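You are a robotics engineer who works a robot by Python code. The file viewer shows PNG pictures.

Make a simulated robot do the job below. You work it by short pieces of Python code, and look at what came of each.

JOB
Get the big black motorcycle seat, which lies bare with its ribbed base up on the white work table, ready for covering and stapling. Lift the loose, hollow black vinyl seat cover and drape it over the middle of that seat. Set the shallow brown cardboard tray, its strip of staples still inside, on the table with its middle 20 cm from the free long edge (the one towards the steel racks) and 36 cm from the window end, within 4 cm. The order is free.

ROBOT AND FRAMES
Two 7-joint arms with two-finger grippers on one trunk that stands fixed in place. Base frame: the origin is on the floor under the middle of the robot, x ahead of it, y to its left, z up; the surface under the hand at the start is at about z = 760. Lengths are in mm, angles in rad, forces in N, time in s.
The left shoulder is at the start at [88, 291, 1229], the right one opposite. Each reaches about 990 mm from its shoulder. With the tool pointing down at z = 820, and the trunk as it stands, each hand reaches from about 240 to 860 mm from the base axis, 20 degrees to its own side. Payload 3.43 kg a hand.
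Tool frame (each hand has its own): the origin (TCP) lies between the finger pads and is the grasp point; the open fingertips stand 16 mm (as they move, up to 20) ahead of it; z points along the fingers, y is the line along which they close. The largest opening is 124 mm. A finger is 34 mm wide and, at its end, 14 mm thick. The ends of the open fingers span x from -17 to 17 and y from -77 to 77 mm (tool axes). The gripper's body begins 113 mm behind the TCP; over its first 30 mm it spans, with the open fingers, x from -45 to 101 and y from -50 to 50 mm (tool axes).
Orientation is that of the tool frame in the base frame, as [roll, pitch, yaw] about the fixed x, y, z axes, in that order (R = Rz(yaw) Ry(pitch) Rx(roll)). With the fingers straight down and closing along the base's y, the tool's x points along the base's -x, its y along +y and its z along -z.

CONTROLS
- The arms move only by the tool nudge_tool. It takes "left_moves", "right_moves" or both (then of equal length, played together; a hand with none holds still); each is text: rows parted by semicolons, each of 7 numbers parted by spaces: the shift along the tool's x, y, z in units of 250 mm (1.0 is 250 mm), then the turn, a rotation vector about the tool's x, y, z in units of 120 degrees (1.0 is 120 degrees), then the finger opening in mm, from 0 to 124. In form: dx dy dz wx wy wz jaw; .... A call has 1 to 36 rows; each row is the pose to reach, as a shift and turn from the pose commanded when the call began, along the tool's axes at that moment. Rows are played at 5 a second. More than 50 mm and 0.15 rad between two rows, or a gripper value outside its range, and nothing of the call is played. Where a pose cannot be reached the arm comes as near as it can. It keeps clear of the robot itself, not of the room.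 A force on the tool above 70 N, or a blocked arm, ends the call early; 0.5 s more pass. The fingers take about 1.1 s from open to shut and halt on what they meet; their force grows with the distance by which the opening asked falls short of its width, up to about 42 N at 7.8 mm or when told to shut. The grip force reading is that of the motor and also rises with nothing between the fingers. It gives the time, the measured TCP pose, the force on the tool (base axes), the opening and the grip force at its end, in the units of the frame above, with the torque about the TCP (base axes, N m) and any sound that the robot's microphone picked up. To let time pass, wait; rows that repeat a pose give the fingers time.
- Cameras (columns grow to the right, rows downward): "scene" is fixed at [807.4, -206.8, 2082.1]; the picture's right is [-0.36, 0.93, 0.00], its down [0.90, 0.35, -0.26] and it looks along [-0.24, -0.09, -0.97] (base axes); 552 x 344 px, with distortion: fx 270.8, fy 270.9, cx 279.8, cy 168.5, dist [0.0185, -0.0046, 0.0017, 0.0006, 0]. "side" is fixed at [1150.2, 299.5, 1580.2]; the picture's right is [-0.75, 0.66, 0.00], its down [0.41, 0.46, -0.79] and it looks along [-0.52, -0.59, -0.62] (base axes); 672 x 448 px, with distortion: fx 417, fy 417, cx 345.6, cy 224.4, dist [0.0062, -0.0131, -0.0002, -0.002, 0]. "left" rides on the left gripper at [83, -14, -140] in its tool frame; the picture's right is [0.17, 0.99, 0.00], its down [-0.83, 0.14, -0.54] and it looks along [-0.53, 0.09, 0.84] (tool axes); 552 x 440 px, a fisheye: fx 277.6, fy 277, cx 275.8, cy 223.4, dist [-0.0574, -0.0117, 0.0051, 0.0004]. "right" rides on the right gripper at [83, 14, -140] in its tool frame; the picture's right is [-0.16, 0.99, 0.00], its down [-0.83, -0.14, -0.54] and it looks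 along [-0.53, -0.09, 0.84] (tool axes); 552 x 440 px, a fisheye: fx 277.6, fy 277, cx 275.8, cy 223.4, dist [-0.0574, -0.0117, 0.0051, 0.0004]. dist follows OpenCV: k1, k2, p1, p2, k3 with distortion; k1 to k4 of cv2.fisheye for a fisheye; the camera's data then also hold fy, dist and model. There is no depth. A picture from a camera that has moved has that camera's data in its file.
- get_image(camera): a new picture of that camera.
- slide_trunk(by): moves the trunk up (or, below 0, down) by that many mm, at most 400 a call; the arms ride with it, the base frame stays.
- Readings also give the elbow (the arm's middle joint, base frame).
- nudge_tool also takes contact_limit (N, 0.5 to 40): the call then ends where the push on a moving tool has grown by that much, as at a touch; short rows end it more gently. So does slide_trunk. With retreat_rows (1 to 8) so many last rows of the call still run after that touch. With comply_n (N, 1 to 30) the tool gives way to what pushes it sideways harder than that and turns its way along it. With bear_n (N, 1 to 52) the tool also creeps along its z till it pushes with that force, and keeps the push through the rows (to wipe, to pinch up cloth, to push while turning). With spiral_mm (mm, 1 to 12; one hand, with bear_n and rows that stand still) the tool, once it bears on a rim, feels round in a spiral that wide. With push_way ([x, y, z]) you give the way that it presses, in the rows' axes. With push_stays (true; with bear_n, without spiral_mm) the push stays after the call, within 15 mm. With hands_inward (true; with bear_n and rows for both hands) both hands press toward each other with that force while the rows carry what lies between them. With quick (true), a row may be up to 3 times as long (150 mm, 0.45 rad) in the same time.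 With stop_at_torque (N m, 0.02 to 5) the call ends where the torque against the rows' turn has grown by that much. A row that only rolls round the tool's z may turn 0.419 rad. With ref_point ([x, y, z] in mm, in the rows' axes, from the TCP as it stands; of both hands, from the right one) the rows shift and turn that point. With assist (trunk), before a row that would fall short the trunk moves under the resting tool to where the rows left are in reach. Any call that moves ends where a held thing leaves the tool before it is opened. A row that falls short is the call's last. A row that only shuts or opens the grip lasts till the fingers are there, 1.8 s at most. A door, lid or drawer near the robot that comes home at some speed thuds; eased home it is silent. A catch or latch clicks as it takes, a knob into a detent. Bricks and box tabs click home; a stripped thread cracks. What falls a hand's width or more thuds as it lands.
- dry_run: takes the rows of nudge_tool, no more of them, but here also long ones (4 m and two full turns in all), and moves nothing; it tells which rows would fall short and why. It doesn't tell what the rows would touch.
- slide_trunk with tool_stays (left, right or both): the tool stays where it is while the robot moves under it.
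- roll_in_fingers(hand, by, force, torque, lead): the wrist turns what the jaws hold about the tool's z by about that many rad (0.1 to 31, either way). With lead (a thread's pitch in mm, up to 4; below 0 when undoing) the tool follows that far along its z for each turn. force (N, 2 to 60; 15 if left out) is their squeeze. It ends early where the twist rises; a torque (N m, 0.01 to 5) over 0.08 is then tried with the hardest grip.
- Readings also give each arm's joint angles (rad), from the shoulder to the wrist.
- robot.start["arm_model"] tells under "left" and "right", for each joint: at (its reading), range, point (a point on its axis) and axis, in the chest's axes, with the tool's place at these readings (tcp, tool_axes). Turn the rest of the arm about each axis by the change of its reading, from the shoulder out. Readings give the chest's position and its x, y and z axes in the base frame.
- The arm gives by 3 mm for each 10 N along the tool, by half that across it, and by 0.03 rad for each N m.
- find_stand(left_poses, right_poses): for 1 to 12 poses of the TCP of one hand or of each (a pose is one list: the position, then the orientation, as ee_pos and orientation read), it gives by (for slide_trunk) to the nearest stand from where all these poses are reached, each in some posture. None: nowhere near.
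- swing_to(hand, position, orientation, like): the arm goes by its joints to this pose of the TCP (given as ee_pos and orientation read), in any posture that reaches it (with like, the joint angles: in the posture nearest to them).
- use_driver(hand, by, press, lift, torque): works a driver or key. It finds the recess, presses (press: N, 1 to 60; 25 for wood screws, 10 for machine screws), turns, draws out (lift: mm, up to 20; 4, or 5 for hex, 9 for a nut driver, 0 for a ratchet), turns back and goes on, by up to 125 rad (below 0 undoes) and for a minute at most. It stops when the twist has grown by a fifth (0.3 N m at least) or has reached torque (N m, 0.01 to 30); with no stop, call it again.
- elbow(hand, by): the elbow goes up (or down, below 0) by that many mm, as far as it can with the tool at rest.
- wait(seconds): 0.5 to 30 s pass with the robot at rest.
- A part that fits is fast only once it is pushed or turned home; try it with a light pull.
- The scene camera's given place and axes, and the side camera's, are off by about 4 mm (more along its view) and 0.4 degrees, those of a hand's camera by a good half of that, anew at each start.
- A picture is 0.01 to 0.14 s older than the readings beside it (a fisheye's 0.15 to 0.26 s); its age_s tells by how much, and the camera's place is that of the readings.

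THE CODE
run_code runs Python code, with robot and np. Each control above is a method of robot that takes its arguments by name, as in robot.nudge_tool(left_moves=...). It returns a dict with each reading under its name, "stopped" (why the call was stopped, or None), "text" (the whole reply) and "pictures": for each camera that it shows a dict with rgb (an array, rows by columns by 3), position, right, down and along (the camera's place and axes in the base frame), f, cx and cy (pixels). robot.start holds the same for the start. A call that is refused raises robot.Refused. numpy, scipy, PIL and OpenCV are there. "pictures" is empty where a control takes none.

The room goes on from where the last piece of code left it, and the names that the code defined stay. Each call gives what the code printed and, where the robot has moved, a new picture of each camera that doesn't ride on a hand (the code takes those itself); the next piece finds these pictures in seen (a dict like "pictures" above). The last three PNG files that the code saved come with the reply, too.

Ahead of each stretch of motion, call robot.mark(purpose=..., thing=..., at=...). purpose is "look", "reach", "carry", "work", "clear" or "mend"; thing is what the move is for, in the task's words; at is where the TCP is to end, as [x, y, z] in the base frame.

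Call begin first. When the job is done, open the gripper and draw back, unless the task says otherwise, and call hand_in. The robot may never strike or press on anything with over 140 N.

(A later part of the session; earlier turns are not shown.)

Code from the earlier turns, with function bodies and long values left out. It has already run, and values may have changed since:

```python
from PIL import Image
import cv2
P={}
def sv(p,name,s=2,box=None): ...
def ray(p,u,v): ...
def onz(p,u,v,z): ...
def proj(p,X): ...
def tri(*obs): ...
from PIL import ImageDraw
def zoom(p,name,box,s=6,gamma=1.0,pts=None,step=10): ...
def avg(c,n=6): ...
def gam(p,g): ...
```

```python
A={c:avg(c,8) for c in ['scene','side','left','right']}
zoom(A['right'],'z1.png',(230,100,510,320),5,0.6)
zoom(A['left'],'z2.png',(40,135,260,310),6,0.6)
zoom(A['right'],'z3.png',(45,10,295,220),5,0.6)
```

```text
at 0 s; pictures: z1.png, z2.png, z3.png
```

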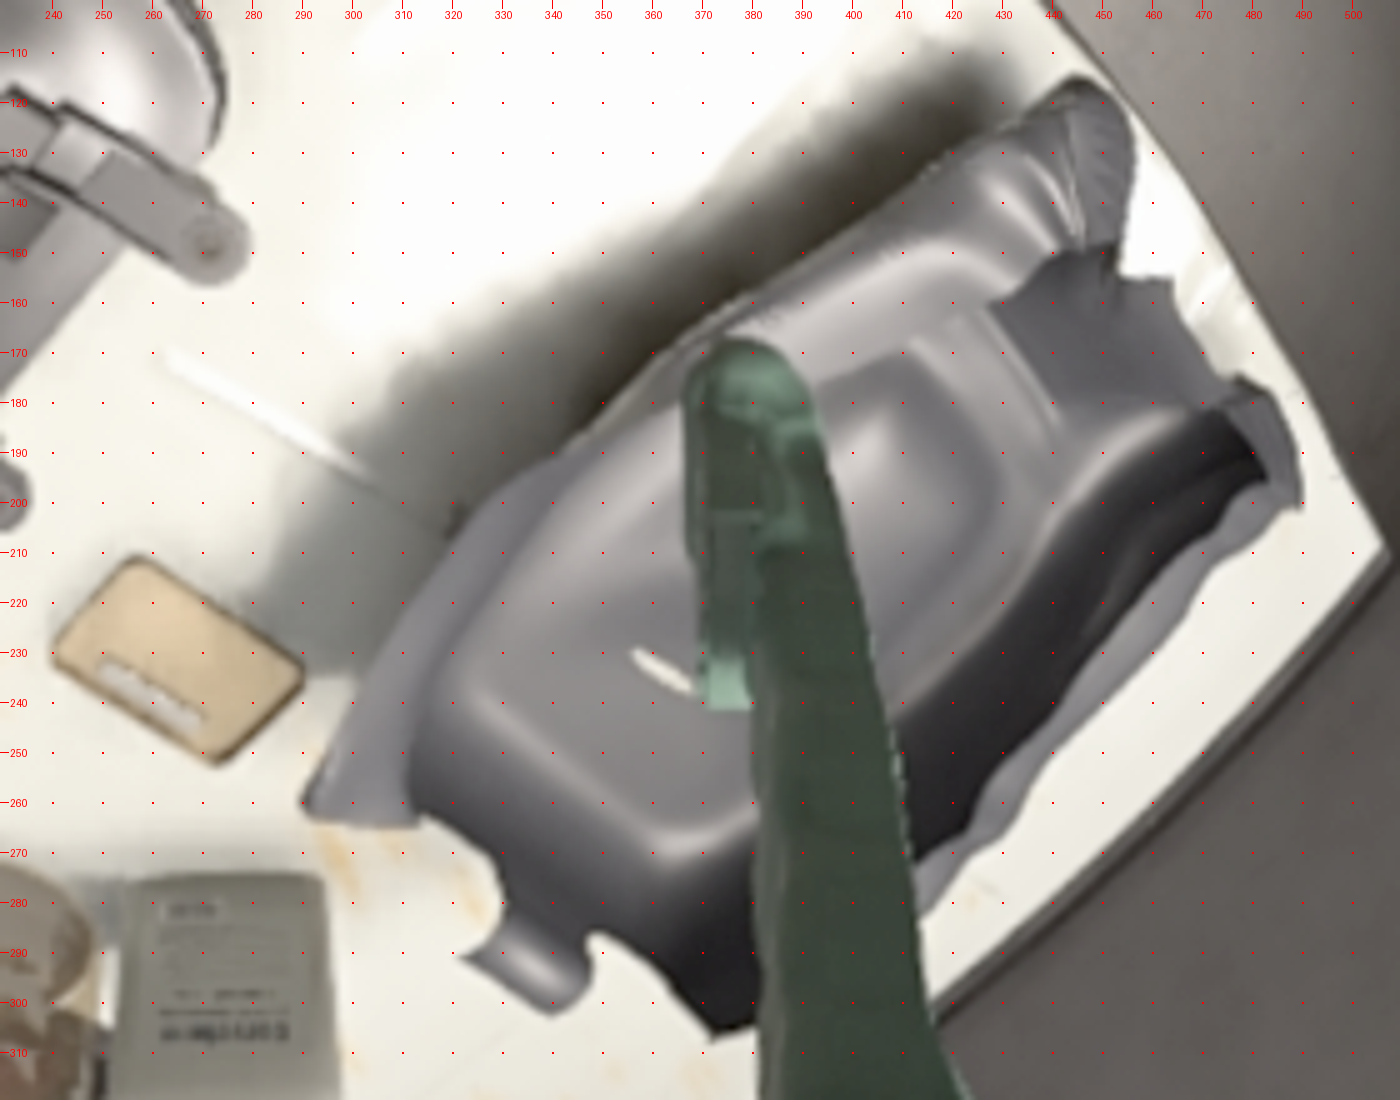

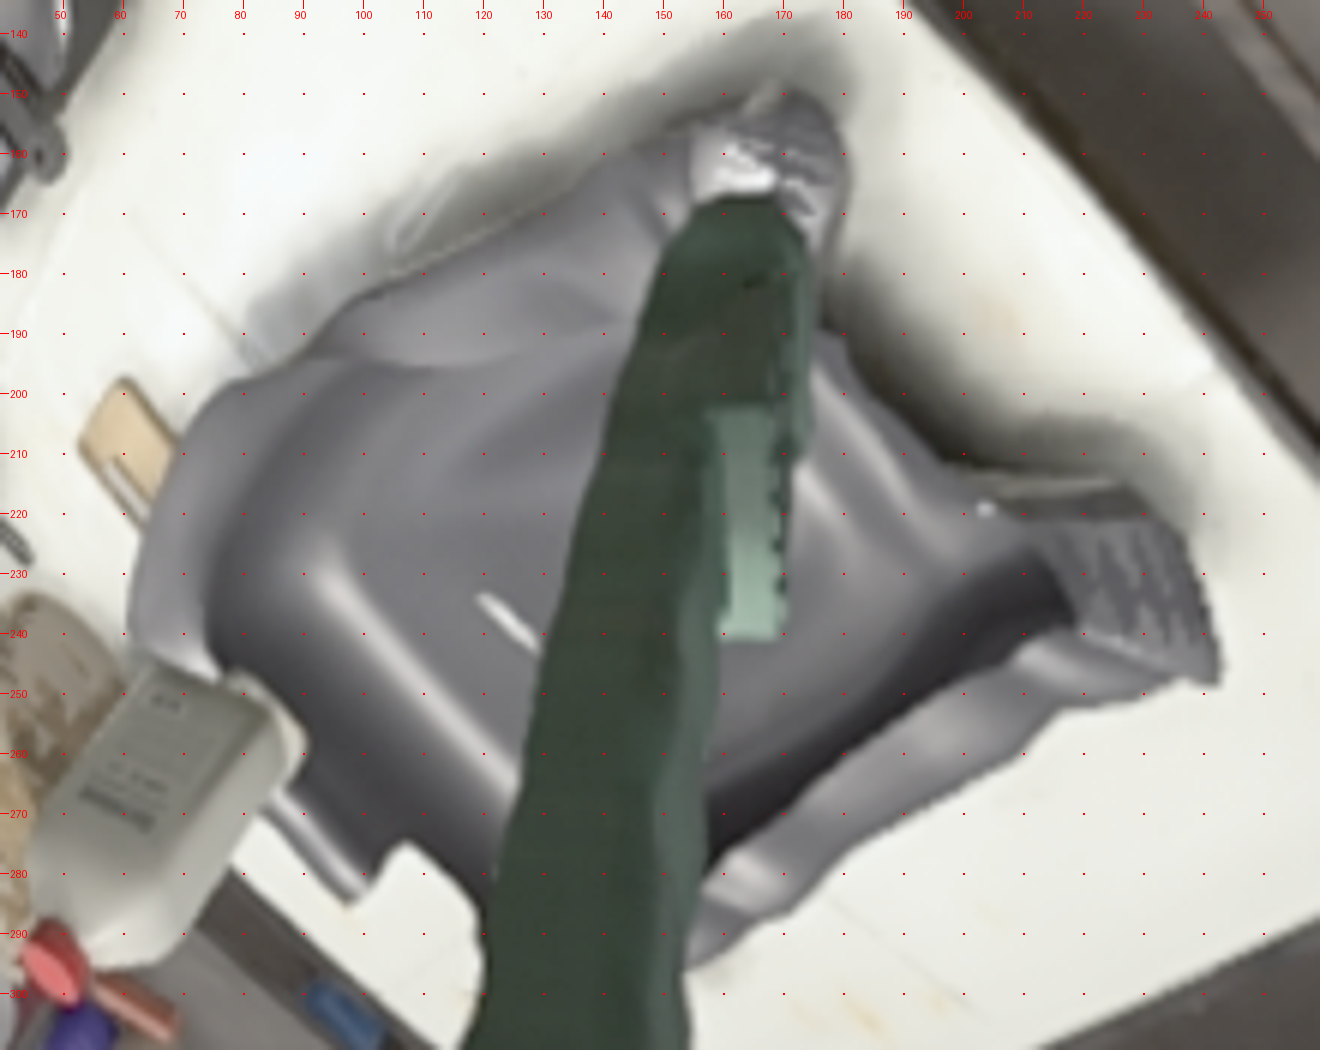

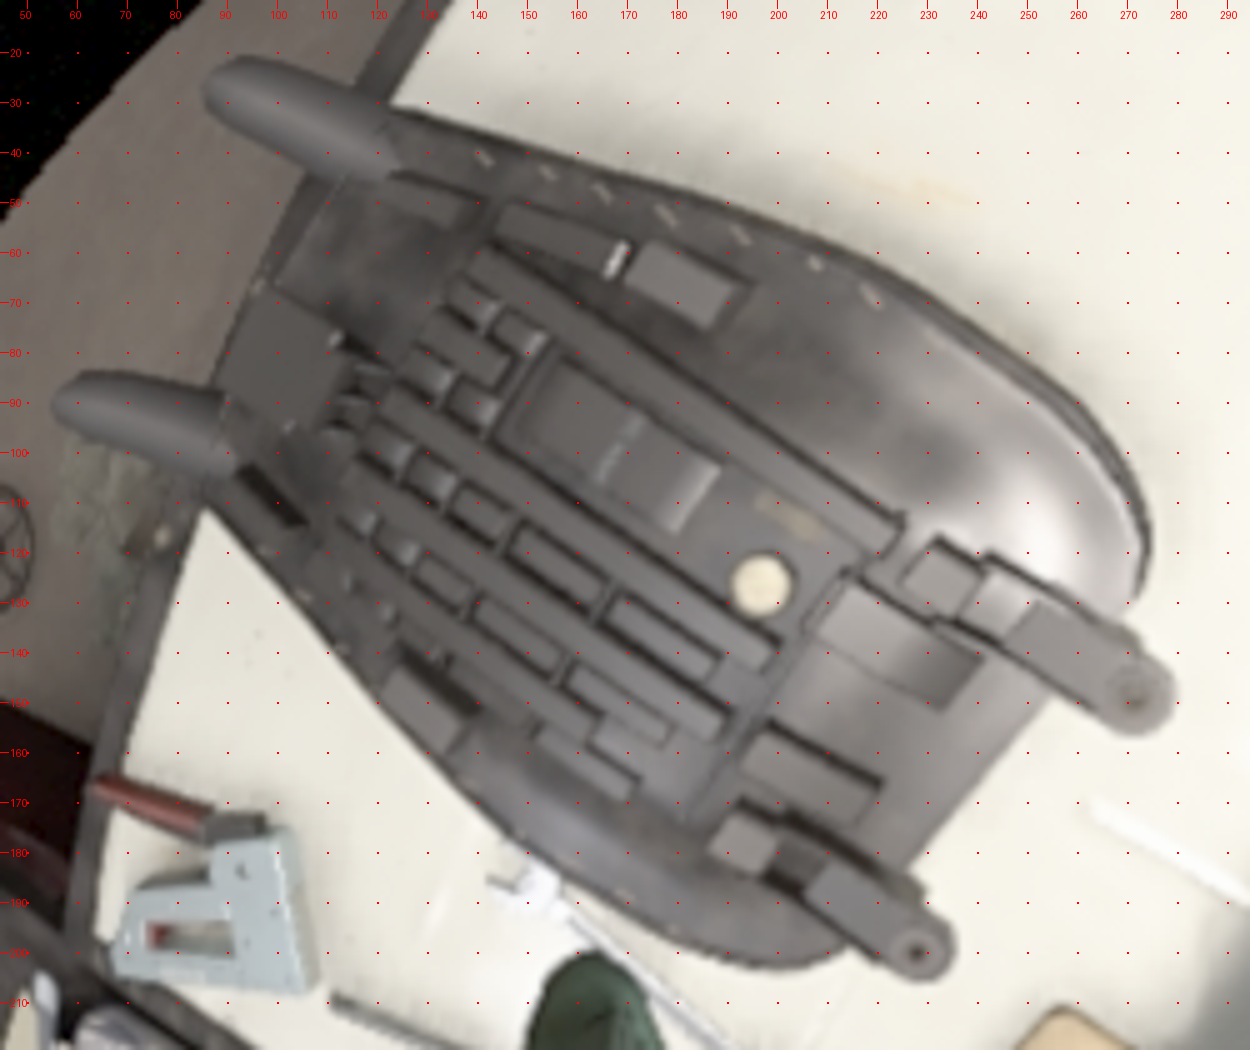

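```python
zoom(A['side'],'z4.png',(245,105,360,210),10,0.5)
zoom(A['scene'],'z5.png',(155,60,255,165),10,0.5)
zoom(A['right'],'z6.png',(230,200,320,275),14,1)
```

```text
at 0 s; pictures: z4.png, z5.png, z6.png
```

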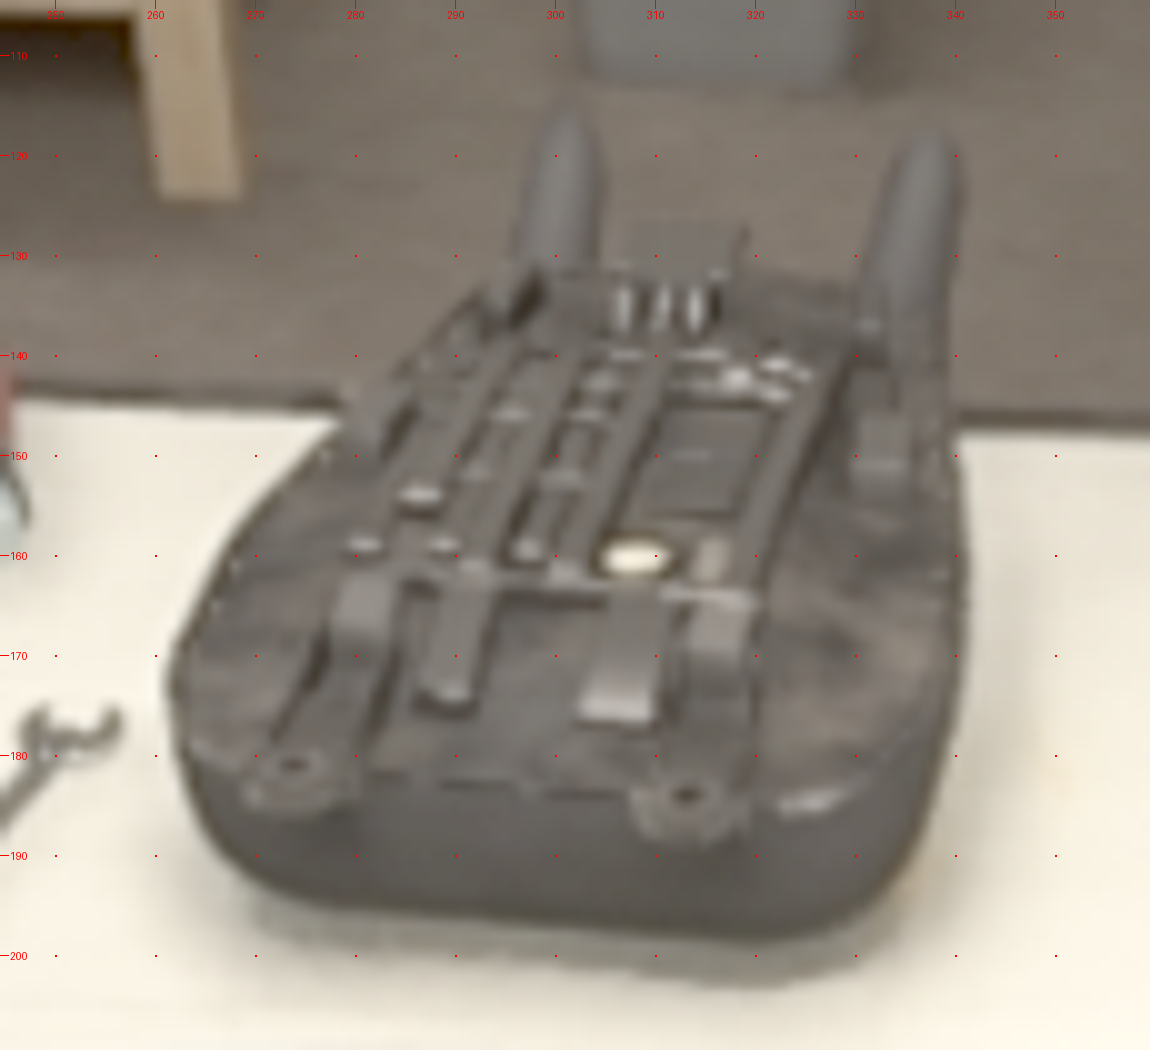

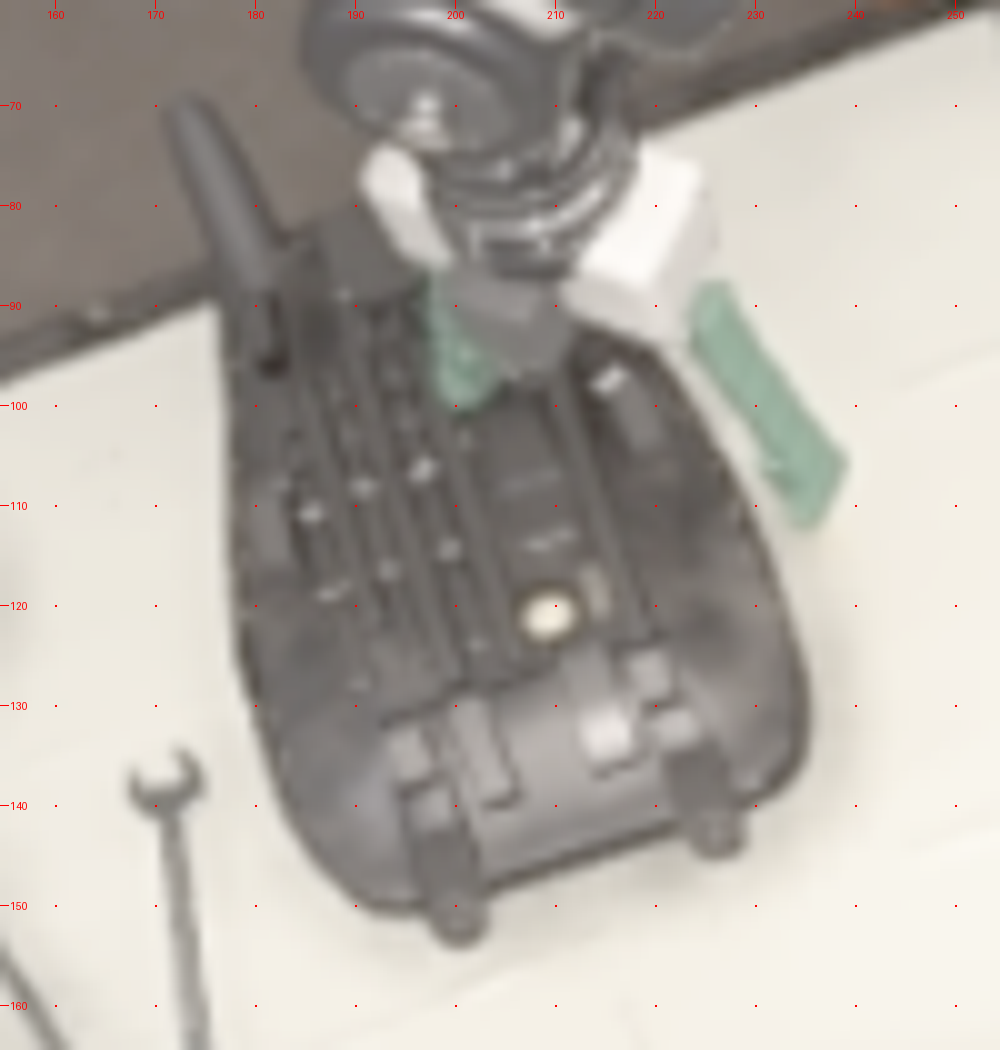

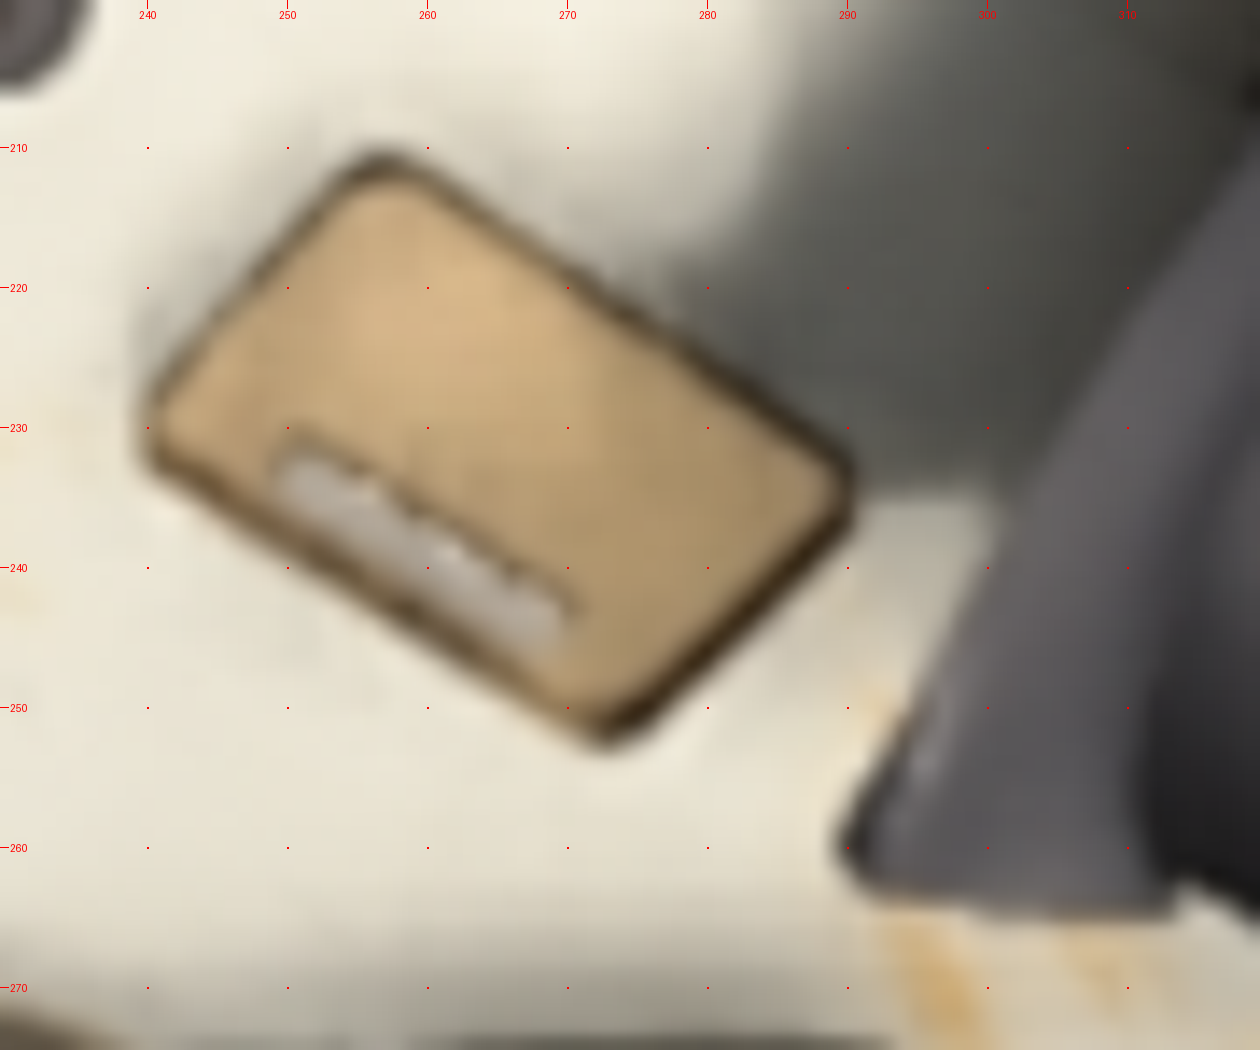

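```python
from scipy.spatial.transform import Rotation as Rot
from scipy.optimize import least_squares
F={
'dot':dict(scene=(209.2,121),side=(307.9,160.1),right=(196.6,126.6)),
'lugN':dict(scene=(226.2,142.6),side=(313.2,183.8),right=(271.4,148.6),left=(47.5,160.5)),
'lugF':dict(scene=(200.3,151.2),side=(273.9,180.8),right=(227.6,199.8)),
'hornF':dict(scene=(172.6,69.5),side=(301.3,115.6),right=(55.5,90)),
'hornN':dict(side=(337.6,118),right=(86,26)),
'slit0':dict(scene=(239.5,208.8),side=(277,273.5),right=(355.8,229.5),left=(119.2,233.5)),
'slit1':dict(scene=(243.5,218.2),side=(273.7,287)),
'flapcorner':dict(scene=(203.7,190),side=(244.6,212.8),right=(289.5,260.5)),
'tab0':dict(scene=(206.4,216),side=(222,237.8),right=(321.3,291)),
'tab1':dict(scene=(210.2,231.2),side=(211.6,255.2),right=(339.5,302.5),left=(97.5,285.2)),
'farcorner':dict(scene=(224.8,247.8),side=(213.2,281),right=(372,308)),
'noseN':dict(scene=(301.5,181.8),right=(464,155.3)),
'noseF':dict(scene=(308.7,198.3),side=(396.3,282.3)),
'earF':dict(scene=(321.5,223),side=(398.5,330),right=(489.8,201.3),left=(243,248.5)),
'tray0':dict(scene=(190.4,178.4),side=(238.2,216.6),right=(239.6,230.5),left=(52.5,208.7)),
'tray1':dict(scene=(203.5,173.8),right=(256.7,210.5),left=(60.3,197.2)),
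'tray3':dict(scene=(196.2,198.5),right=(272.8,252.8)),
'B':dict(scene=(1047/3-.33,770/3-.33),side=(1078/2.5-.3,1079/2.5-.3),left=(611/2-.25,531/2-.25),right=(506.5,208.5)),
'C':dict(scene=(575/3-.33,997/3-.33),side=(127/2.5-.3,1020/2.5-.3)),
'A':dict(scene=(762/3-.33,182/3-.33),side=(1011/2.5-.3,375/2.5-.3)),
'cap':dict(scene=(499/3-.33,648/3-.33),side=(433/2.5-.3,475/2.5-.3),right=(551/2-.25,694/2-.25),left=(48,296.5)),
}
cams=['scene','side','left','right']
def adj(p,x):
    q=dict(p);R=Rot.from_rotvec(x[3:]).as_matrix()
    q['position']=p['position']+x[:3]
    for k in ['right','down','along']: q[k]=R@p[k]
    return q
names=list(F)
X0=np.array([tri(*[(A[c],*uv) for c,uv in F[n].items()])[0] for n in names])
def res(x):
    r=[]
    Q={c:adj(A[c],x[6*i:6*i+6]) for i,c in enumerate(cams)}
    X=x[24:].reshape(-1,3)
    for n,Xn in zip(names,X):
        for c,uv in F[n].items(): r+=list((proj(Q[c],Xn)[0]-uv)/0.6)
    for i,c in enumerate(cams):
        s=1 if i<2 else .55
        r+=list(x[6*i:6*i+3]/(3*s))+list(x[6*i+3:6*i+6]/(0.005*s))
    r+=[(X[names.index('A'),2]-X[names.index('B'),2])/1.5,(X[names.index('C'),2]-X[names.index('B'),2])/1.5]
    return np.array(r)
sol=least_squares(res,np.r_[np.zeros(24),X0.ravel()],loss='soft_l1',x_scale=np.r_[np.tile([1,1,1,.001,.001,.001],4),np.ones(X0.size)])
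CX={c:sol.x[6*i:6*i+6] for i,c in enumerate(cams)}
Q={c:adj(A[c],CX[c]) for c in cams}
XF=dict(zip(names,sol.x[24:].reshape(-1,3)))
np.set_printoptions(suppress=True,precision=3,linewidth=150)
for c in cams: print(c,CX[c])
O=XF['B'].copy();O[2]=0
es=XF['A']-XF['B'];es[2]=0;es/=np.linalg.norm(es);et=np.array([-es[1],es[0],0])
print(es,et)
def T(X): X=np.array(X)-O; return np.stack([X@es,X@et,X[...,2]],-1).round(1)
def W(s,t,z): return O+s*es+t*et+np.array([0,0,z])
for n in names: print(n,XF[n].round(1),T(XF[n]),tri(*[(Q[c],*uv) for c,uv in F[n].items()])[1])
```

```text
scene [ 1.048  0.061  0.75   0.003 -0.012 -0.006]
side [ 0.995 -0.62  -0.78   0.003 -0.004  0.003]
left [-0.258 -0.66  -0.455 -0.002  0.002 -0.   ]
right [-0.337  0.883  0.464  0.    -0.     0.002]
[-0.707 -0.707  0.   ] [ 0.707 -0.707  0.   ]
dot [ 422.2 -722.2  868.8] [842.1 348.5 868.8] [1.1, 0.3, 0.9]
lugN [ 490.1 -606.4  856.7] [712.2 314.7 856.7] [0.2, 1.6, 0.6, 1.9]
lugF [ 573.9 -704.3  858. ] [722.2 443.2 858. ] [0.8, 0.2, 0.7]
hornF [  236.4 -1009.    880.1] [1176.3  419.8  880.1] [0.4, 0.3, 0.6]
hornN [ 138.6 -899.2  877.3] [1167.8  273.1  877.3] [0.3, 0.3]
slit0 [ 754.1 -439.1  760. ] [407.3 383.1 760. ] [1.1, 0.9, 0.8, 1.8]
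slit1 [ 787.4 -404.7  756.9] [359.4 382.4 756.9] [0.1, 0.1]
flapcorner [ 736.1 -609.4  863. ] [540.5 490.8 863. ] [1.7, 1.1, 1.1]
tab0 [ 840. -547.  868.] [422.8 520.2 868. ] [1.5, 0.6, 1.0]
tab1 [ 892.6 -503.3  868.6] [354.7 526.5 868.6] [1.2, 0.4, 0.7, 1.0]
farcorner [ 933.5 -414.4  873.5] [263.  492.6 873.5] [1.2, 0.4, 1.4]
noseN [ 539.8 -204.3  854. ] [392.7  65.6 854. ] [0.4, 0.4]
noseF [ 597.4 -146.2  845.8] [310.8  65.3 845.8] [1.3, 1.3]
earF [684.3 -56.  826.9] [185.7  63.  826.9] [2.7, 1.1, 1.5, 1.0]
tray0 [ 704.2 -723.4  768.4] [643.6 548.8 768.4] [1.6, 2.8, 2.3, 0.6]
tray1 [ 657.9 -671.3  764.3] [639.5 479.3 764.3] [2.8, 2.0, 1.3]
tray3 [ 783.  -654.6  769.3] [539.2 556.  769.3] [0.1, 0.1]
B [771.  119.8 757.8] [  0.    0.  757.8] [1.4, 1.4, 2.1, 0.6]
C [1315.2 -425.4  757.6] [  0.9 770.3 757.6] [0.2, 0.2]
A [ -38.8 -690.4  757.6] [1145.6    0.   757.6] [1.2, 1.2]
cap [ 891.2 -666.5  981.5] [471.2 640.9 981.5] [1.7, 1.0, 1.3, 1.0]
at 0 s; pictures: none, as the robot has not moved
```

```python
def dens(pl,n=400):
    pl=np.array(pl,float);d=np.r_[0,np.cumsum(np.linalg.norm(np.diff(pl,axis=0),axis=1))];u=np.linspace(0,d[-1],n)
    return np.stack([np.interp(u,d,pl[:,0]),np.interp(u,d,pl[:,1])],-1)
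edge_left=[(61,240),(62,226),(66,213),(71,204),(77,198.5),(84,197),(91,194),(100,194.5),(112,195.5),(125,194),(135,191),(145,188)]
edge_side=dens([(244.6,212.8),(260,210.5),(280,210),(300,211.5),(308,213),(314,216),(322,221),(330,225),(338,231),(346,237),(356,241),(372,243),(382,245.5),(387,243)])
edge_scene=dens([(203.7,190),(212,183),(224,175.5),(232,171),(241,169),(247,170),(253,171),(262,175.5),(270,177.5),(280,178),(288,176),(294,173.5)])
for u,v in edge_left:
    zs=np.arange(800,930.);Xs=np.array([onz(Q['left'],u,v,z) for z in zs])
    out=[]
    for c,e in [('side',edge_side),('scene',edge_scene)]:
        d=np.linalg.norm(proj(Q[c],Xs)[:,None]-e[None],axis=2).min(1);i=d.argmin();out.append((T(Xs[i]),round(d[i],1),proj(Q['right'],Xs[i]).round()))
    print((u,v),out)
def ortho(p,z,name,s0=-60,s1=1250,t0=-60,t1=830,k=1.1,g=.6):
    ss,tt=np.meshgrid(np.arange(s0,s1,1/k),np.arange(t1,t0,-1/k))
    X=O+ss.reshape(-1,1)*es+tt.reshape(-1,1)*et+[0,0,z]
    uv=proj(p,X).reshape(*ss.shape,2).astype(np.float32)
    im=Image.fromarray(cv2.remap(gam(p,g),uv[...,0],uv[...,1],cv2.INTER_CUBIC));d=ImageDraw.Draw(im)
    for s in range(0,1400,100):
        d.text(((s-s0)*k,2),str(s),fill=(255,0,0))
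        for t in range(0,900,100):
            x,y=(s-s0)*k,(t1-t)*k;d.line([x-3,y,x+3,y],fill=(255,0,0));d.line([x,y-3,x,y+3],fill=(255,0,0));d.text((2,y),str(t),fill=(255,0,0))
    im.save(name)
ortho(Q['scene'],850,'o1.png')
zoom(A['side'],'z1.png',(280,195,415,275),10,0.5)
```

```text
(61, 240) [(array([539. , 491.3, 868. ]), np.float64(1.1), array([[290., 263.]])), (array([537.6, 476.3, 878. ]), np.float64(0.0), array([[295., 261.]]))]
(62, 226) [(array([561.1, 447.3, 859. ]), np.float64(0.1), array([[294., 242.]])), (array([548.3, 350.1, 929. ]), np.float64(0.2), array([[337., 232.]]))]
(66, 213) [(array([571.9, 393.8, 855. ]), np.float64(0.1), array([[307., 220.]])), (array([563.2, 339.1, 898. ]), np.float64(1.1), array([[332., 214.]]))]
(71, 204) [(array([573.9, 354. , 851. ]), np.float64(0.2), array([[318., 204.]])), (array([571.6, 341.1, 862. ]), np.float64(0.6), array([[324., 203.]]))]
(77, 198.5) [(array([567.2, 318.2, 852. ]), np.float64(0.1), array([[333., 193.]])), (array([567.2, 318.2, 852. ]), np.float64(0.1), array([[333., 193.]]))]
(84, 197) [(array([552.6, 293. , 852. ]), np.float64(0.1), array([[347., 188.]])), (array([551.1, 283.5, 861. ]), np.float64(0.1), array([[352., 187.]]))]
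(91, 194) [(array([542.4, 272.7, 845. ]), np.float64(0.1), array([[357., 181.]])), (array([541.4, 265.7, 852. ]), np.float64(0.0), array([[361., 181.]]))]
(100, 194.5) [(array([521.7, 247.4, 847. ]), np.float64(0.2), array([[373., 178.]])), (array([521.2, 242.6, 852. ]), np.float64(0.1), array([[375., 178.]]))]
(112, 195.5) [(array([495.8, 220. , 846. ]), np.float64(0.2), array([[390., 176.]])), (array([495.8, 220.9, 845. ]), np.float64(0.1), array([[390., 176.]]))]
(125, 194) [(array([473.9, 190.1, 841. ]), np.float64(0.2), array([[405., 171.]])), (array([473.9, 191. , 840. ]), np.float64(0.1), array([[405., 171.]]))]
(135, 191) [(array([461.2, 160.8, 842. ]), np.float64(0.1), array([[418., 164.]])), (array([461.1, 164.7, 837. ]), np.float64(0.1), array([[416., 165.]]))]
(145, 188) [(array([449.7, 129.5, 848. ]), np.float64(0.1), array([[432., 158.]])), (array([449.5, 133.9, 842. ]), np.float64(0.1), array([[429., 159.]]))]
at 0 s; pictures: o1.png, z1.png
```

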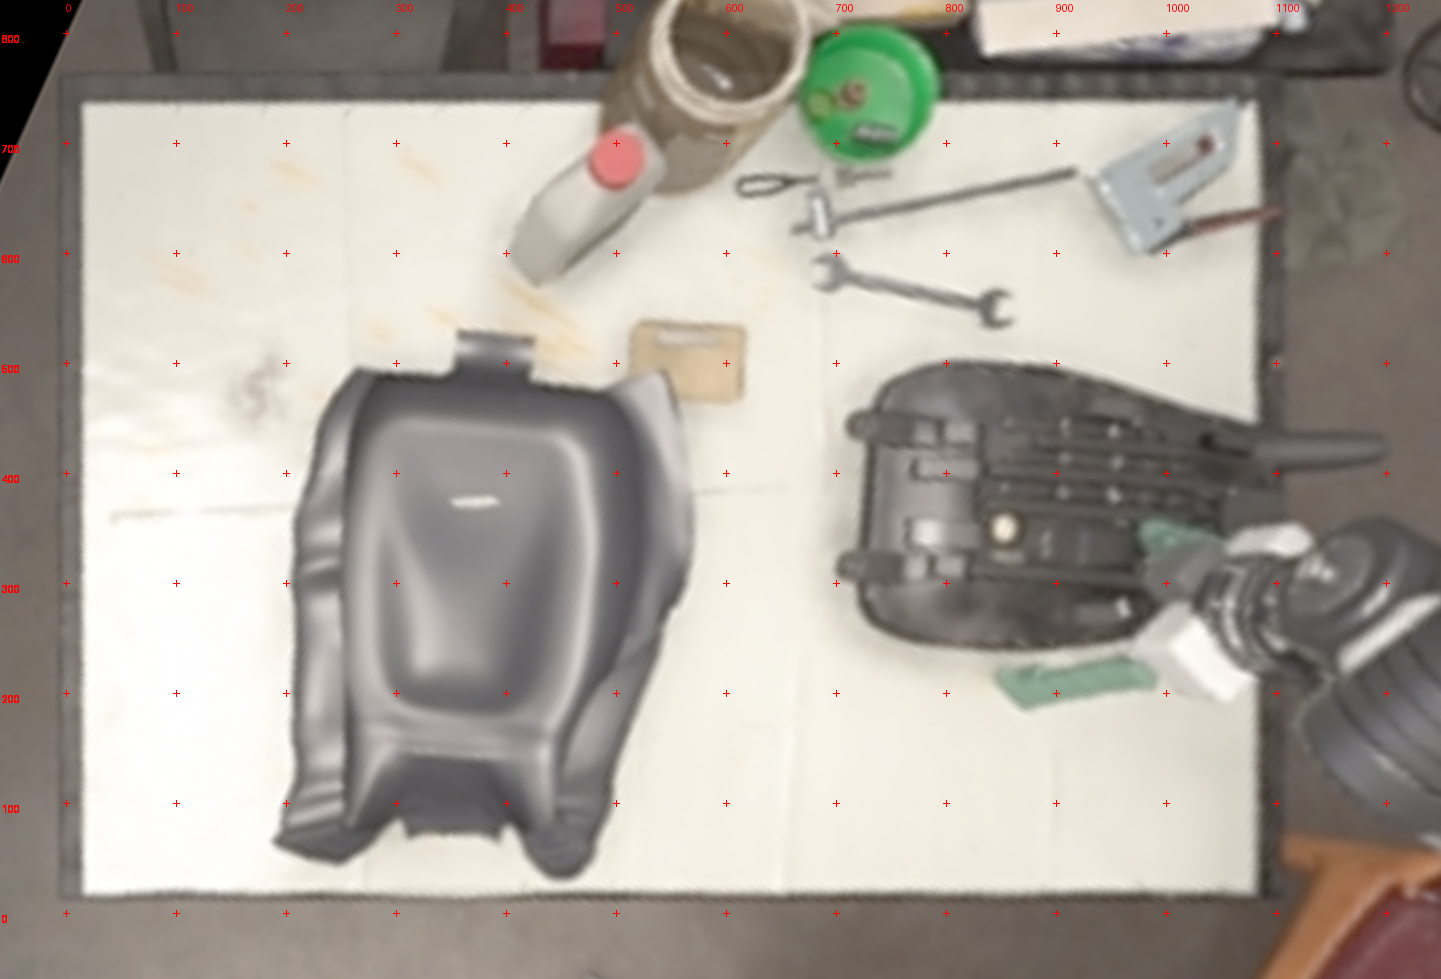

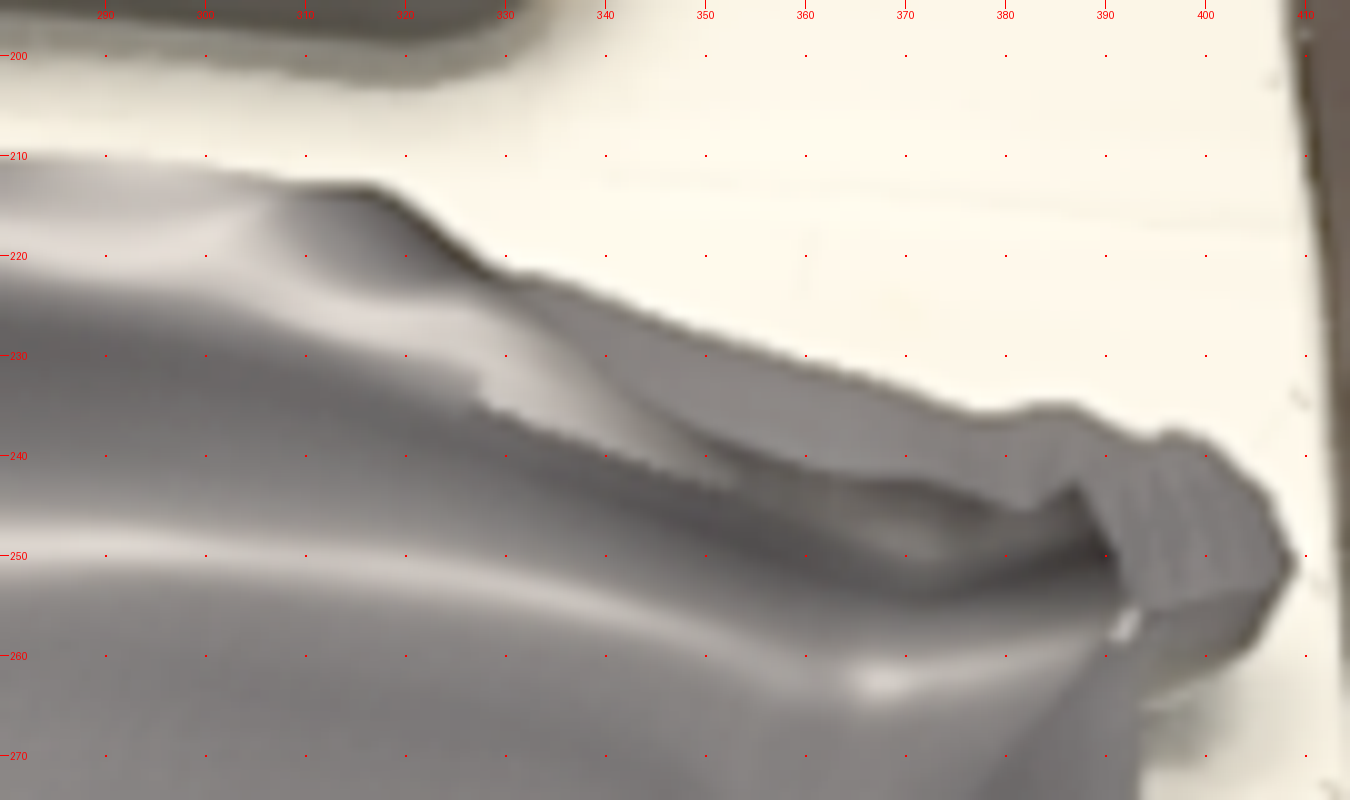

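```python
print('walls',T(onz(Q['left'],1300/2.5,490/2.5,0)),T(onz(Q['left'],445/2.5,912/2.5,0)),T(onz(Q['side'],880/2.4,246/2.4,0)))
ST=dict(robot.start)
def pose(h='right'):
    return np.array(ST[h+'_ee_pos'],float),Rot.from_euler('xyz',ST[h+'_orientation'])
def ori(xang,tilt_x=0,tilt_y=0):
    a=np.radians(xang);x=np.array([np.cos(a),np.sin(a),0]);z=np.array([0,0,-1.]);y=np.cross(z,x)
    return Rot.from_matrix(np.stack([x,y,z],1))*Rot.from_rotvec([np.radians(tilt_x),0,0])*Rot.from_rotvec([0,np.radians(tilt_y),0])
from scipy.interpolate import PchipInterpolator
from scipy.spatial.transform import Slerp
def path(wps,h='right',v=40,w=0.12,j0=None,start=None,ease=True):
    p0,R0=start or pose(h); j0=ST[h+'_gripper_width'] if j0 is None else j0
    Ps=np.array([p0]+[np.array(x[0],float) for x in wps]);Rs=Rot.concatenate([R0]+[x[1] for x in wps]);J=np.clip([j0]+[x[2] for x in wps],0,124)
    d=[max(np.linalg.norm(Ps[i+1]-Ps[i])/v,(Rs[i].inv()*Rs[i+1]).magnitude()/w,1e-3) for i in range(len(wps))]
    u=np.r_[0,np.cumsum(d)]
    if ease:
        n=int(np.ceil(u[-1]+1.0));st=np.ones(n);st[0]=.5;st[-1]=.5
    else: st=np.ones(int(np.ceil(u[-1])))
    uu=np.minimum(np.cumsum(st)/st.sum()*u[-1],u[-1])
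    return [(p,R,j) for p,R,j in zip(PchipInterpolator(u,Ps)(uu),Slerp(u,Rs)(uu),np.interp(uu,u,J))]
def rows(pl,h='right'):
    p0,R0=pose(h)
    return '; '.join(' '.join('%.5f'%x for x in np.r_[R0.inv().apply(p-p0)/250,(R0.inv()*R).as_rotvec()/np.radians(120)])+' %.1f'%j for p,R,j in pl)
def show(r,h='right'):
    print('stopped',r['stopped'],'t',r['time'])
    for k in ['ee_pos','orientation','ft_force','torque','gripper_width','grasp_force','joint angles','elbow']: print(' ',k,r.get(h+'_'+k))
    print('  table',T(np.array(r[h+'_ee_pos'])),[l for l in r['text'].split('\n') if 'sound' in l.lower() or 'heard' in l.lower()])
def go(pl,h='right',**kw):
    r=robot.nudge_tool(**{h+'_moves':rows(pl,h)},**kw);ST.update(r);show(r,h);return r
def dry(pl,h='right'):
    print(robot.dry_run(**{h+'_moves':rows(pl,h)})['text'])
def pic(c,n=4): return adj(avg(c,n),CX[c] if c in('scene','side') else np.zeros(6))
Rg=ori(115,-35);print(Rg.as_matrix())
G=W(540,297,838);pre=G-Rg.apply([0,0,85]);print(G,pre)
pl=path([(pre,Rg,70)]);print(len(pl));dry(pl)
dry([(pre,Rg,70),(G,Rg,70),(G+[0,0,250],Rg,0),(W(1085,375,1100),Rg,0),(W(1085,375,950),Rg,0)])
dry([(pre,Rg,70),(G,Rg,70),(G+[0,0,250],Rg,0),(W(910,530,1100),ori(205,-35),0),(W(910,530,950),ori(205,-35),0)])
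dry([(pre,Rg,70),(G,Rg,70),(G+[0,0,250],Rg,0),(W(930,200,1100),ori(25,-35),0),(W(930,200,950),ori(25,-35),0)])
def P6(p,R): return list(map(float,np.r_[p,R.as_euler('xyz')]))
for a in [225,45,135]:
    print(a,robot.find_stand(right_poses=[P6(W(592,517,778),ori(a)),P6(W(345,195,778),ori(a))])['text'])
```

```text
walls [-1163.7 -1499.1     0. ] [-1133.5  2255.1     0. ] [3491.7  183.     0. ]
[[-0.423  0.742  0.52 ]
 [ 0.906  0.346  0.242]
 [ 0.     0.574 -0.819]]
[ 599.316 -472.087  838.   ] [ 555.13  -492.692  907.628]
12
right hand would fall short: row 11, 12 (row 11: joint 7 at its end (1 is at the shoulder); short by 25.0 mm and 0.105 rad; another posture of the arm reaches the last pose; with assist the robot looks for a place from which the rows are in reach)
right hand would fall short: row 1, 2, 3, 4, 5 (row 1: joint 7 at its end (1 is at the shoulder); short by 40.0 mm and 0.157 rad; another posture of the arm reaches the last pose; with assist the robot looks for a place from which the rows are in reach)
right hand would fall short: row 1, 2, 3, 4, 5 (row 1: joint 7 at its end (1 is at the shoulder); short by 40.0 mm and 0.157 rad; no clear posture reaches the last pose from here; with assist the robot looks for a place from which the rows are in reach)
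right hand would fall short: row 1, 2, 3, 4, 5 (row 1: joint 7 at its end (1 is at the shoulder); short by 40.0 mm and 0.157 rad; another posture of the arm reaches the last pose; with assist the robot looks for a place from which the rows are in reach)
225 by: -200.0
45 by: -200.0
135 by: None
at 0 s; pictures: scene, side
```

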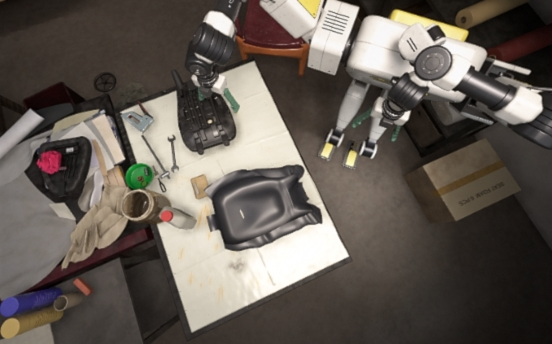

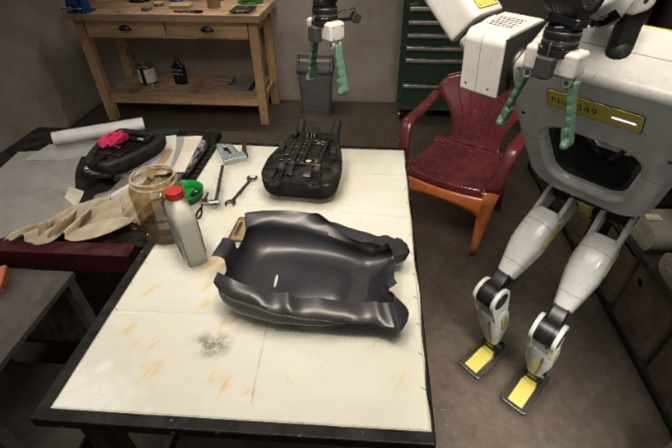

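```python
AM=robot.start['arm_model']
def fk(q,h='right',chest=None):
    m=AM[h];R=np.eye(3);t=np.zeros(3);pts=[]
    for i in range(7):
        a=np.array(m['axis'][i]);p=np.array(m['point'][i]);Ri=Rot.from_rotvec(a/np.linalg.norm(a)*(q[i]-m['at'][i])).as_matrix()
        pts.append(R@p+t); t=R@(p-Ri@p)+t;R=R@Ri
    cp,ca=chest or (np.array(ST['chest position']),np.array(ST['chest axes']))
    return cp+ca.T@(R@np.array(m['tcp'])+t),ca.T@R@np.array(m['tool_axes']).T,np.array([cp+ca.T@p for p in pts])
print(fk(ST['right_joint angles']))
Rg=ori(295,35);print(Rg.as_matrix())
pre=G-Rg.apply([0,0,85])
pl=path([(pre,Rg,70)]);print(len(pl));dry(pl)
b=[(pre,Rg,70),(G,Rg,70),(G+[0,0,250],Rg,0)]
dry(b+[(W(1085,375,1100),Rg,0),(W(1085,375,950),Rg,0)])
dry(b+[(W(910,530,1100),ori(385,35),0),(W(910,530,950),ori(385,35),0)])
dry(b+[(W(930,200,1100),ori(205,35),0),(W(930,200,950),ori(205,35),0)])
b=[(pre,Rg,70),(G,Rg,70),(W(450,297,1250),ori(295,0),0)]
dry(b+[(W(930,500,1250),ori(385,-10),0),(W(930,200,880),ori(385,-60),0)])
dry(b+[(W(930,230,1250),ori(205,-10),0),(W(930,540,880),ori(205,-45),0)])
```

```text
(array([ 435.792, -591.338, 1175.72 ]), array([[-1.   , -0.001,  0.002],
       [-0.001,  1.   , -0.001],
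       [-0.002, -0.001, -1.   ]]), array([[  88.108, -214.994, 1229.1  ],
       [  88.138, -289.894, 1229.1  ],
       [  95.9  , -376.358, 1305.224],
       [ 145.836, -574.847, 1483.149],
       [ 420.568, -540.762, 1481.393],
       [ 435.385, -591.152, 1420.657],
       [ 435.475, -591.194, 1365.653]]))
[[ 0.423 -0.742  0.52 ]
 [-0.906 -0.346  0.242]
 [ 0.    -0.574 -0.819]]
19
every row is in reach
every row is in reach
right hand would fall short: row 4, 5 (row 4: joint 2, 5 at its end (1 is at the shoulder); short by 196.0 mm and 2.129 rad; no clear posture reaches the last pose from here; with assist the robot looks for a place from which the rows are in reach)
right hand would fall short: row 5 (row 5: joint 2, 4 at its end (1 is at the shoulder); short by 146.0 mm and 0.0 rad; another posture of the arm reaches the last pose; with assist the robot looks for a place from which the rows are in reach)
right hand would fall short: row 3, 4, 5 (row 3: joint 2, 5 at its end (1 is at the shoulder); short by 74.0 mm and 0.122 rad; another posture of the arm reaches the last pose; with assist the robot looks for a place from which the rows are in reach)
right hand would fall short: row 3, 4, 5 (row 3: joint 2, 5 at its end (1 is at the shoulder); short by 74.0 mm and 0.122 rad; no clear posture reaches the last pose from here; with assist the robot looks for a place from which the rows are in reach)
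at 0 s; pictures: scene, side
```

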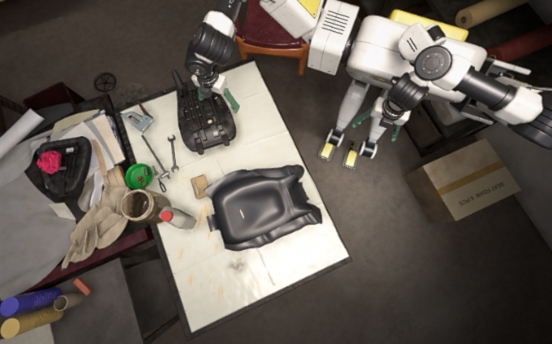

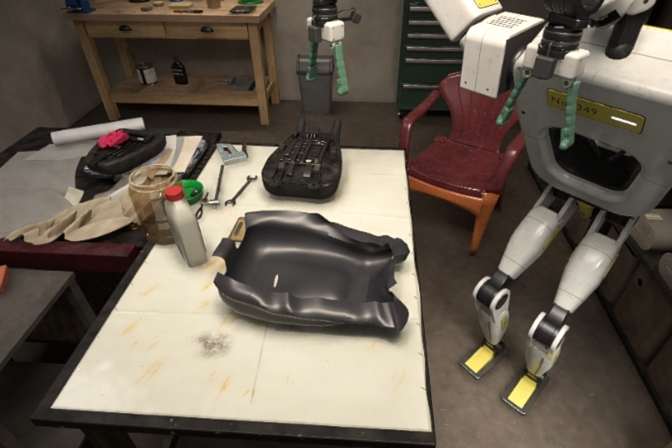

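```python
robot.mark(purpose='reach',thing='black vinyl seat cover',at=[float(x) for x in G])
go(path([(pre,Rg,70)]))
R1=pic('right');S1=pic('side');L1=pic('left')
sv(gam(R1,.6),'r.png',2.5);zoom(S1,'z1.png',(230,120,420,290),6,.6,pts=[G]);zoom(L1,'z2.png',(20,110,200,280),6,.6,pts=[G])
print(proj(R1,G)*2.5)
```

```text
stopped None t 4.5
  ee_pos [555.2, -493.1, 907.8]
  orientation [-2.526, 0.001, -1.131]
  ft_force [0.8, 0.1, 0.1]
  torque [0.01, 0.01, 0.0]
  gripper_width 68.6
  grasp_force 0.0
  joint angles [0.126, 1.808, 0.019, 2.021, -0.49, -0.023, 0.068]
  elbow [153.9, -665.7, 1298.5]
  table [586.  280.7 907.8] []
[[687.275 411.608]]
at 4 s; pictures: scene, side, r.png, z1.png, z2.png
```

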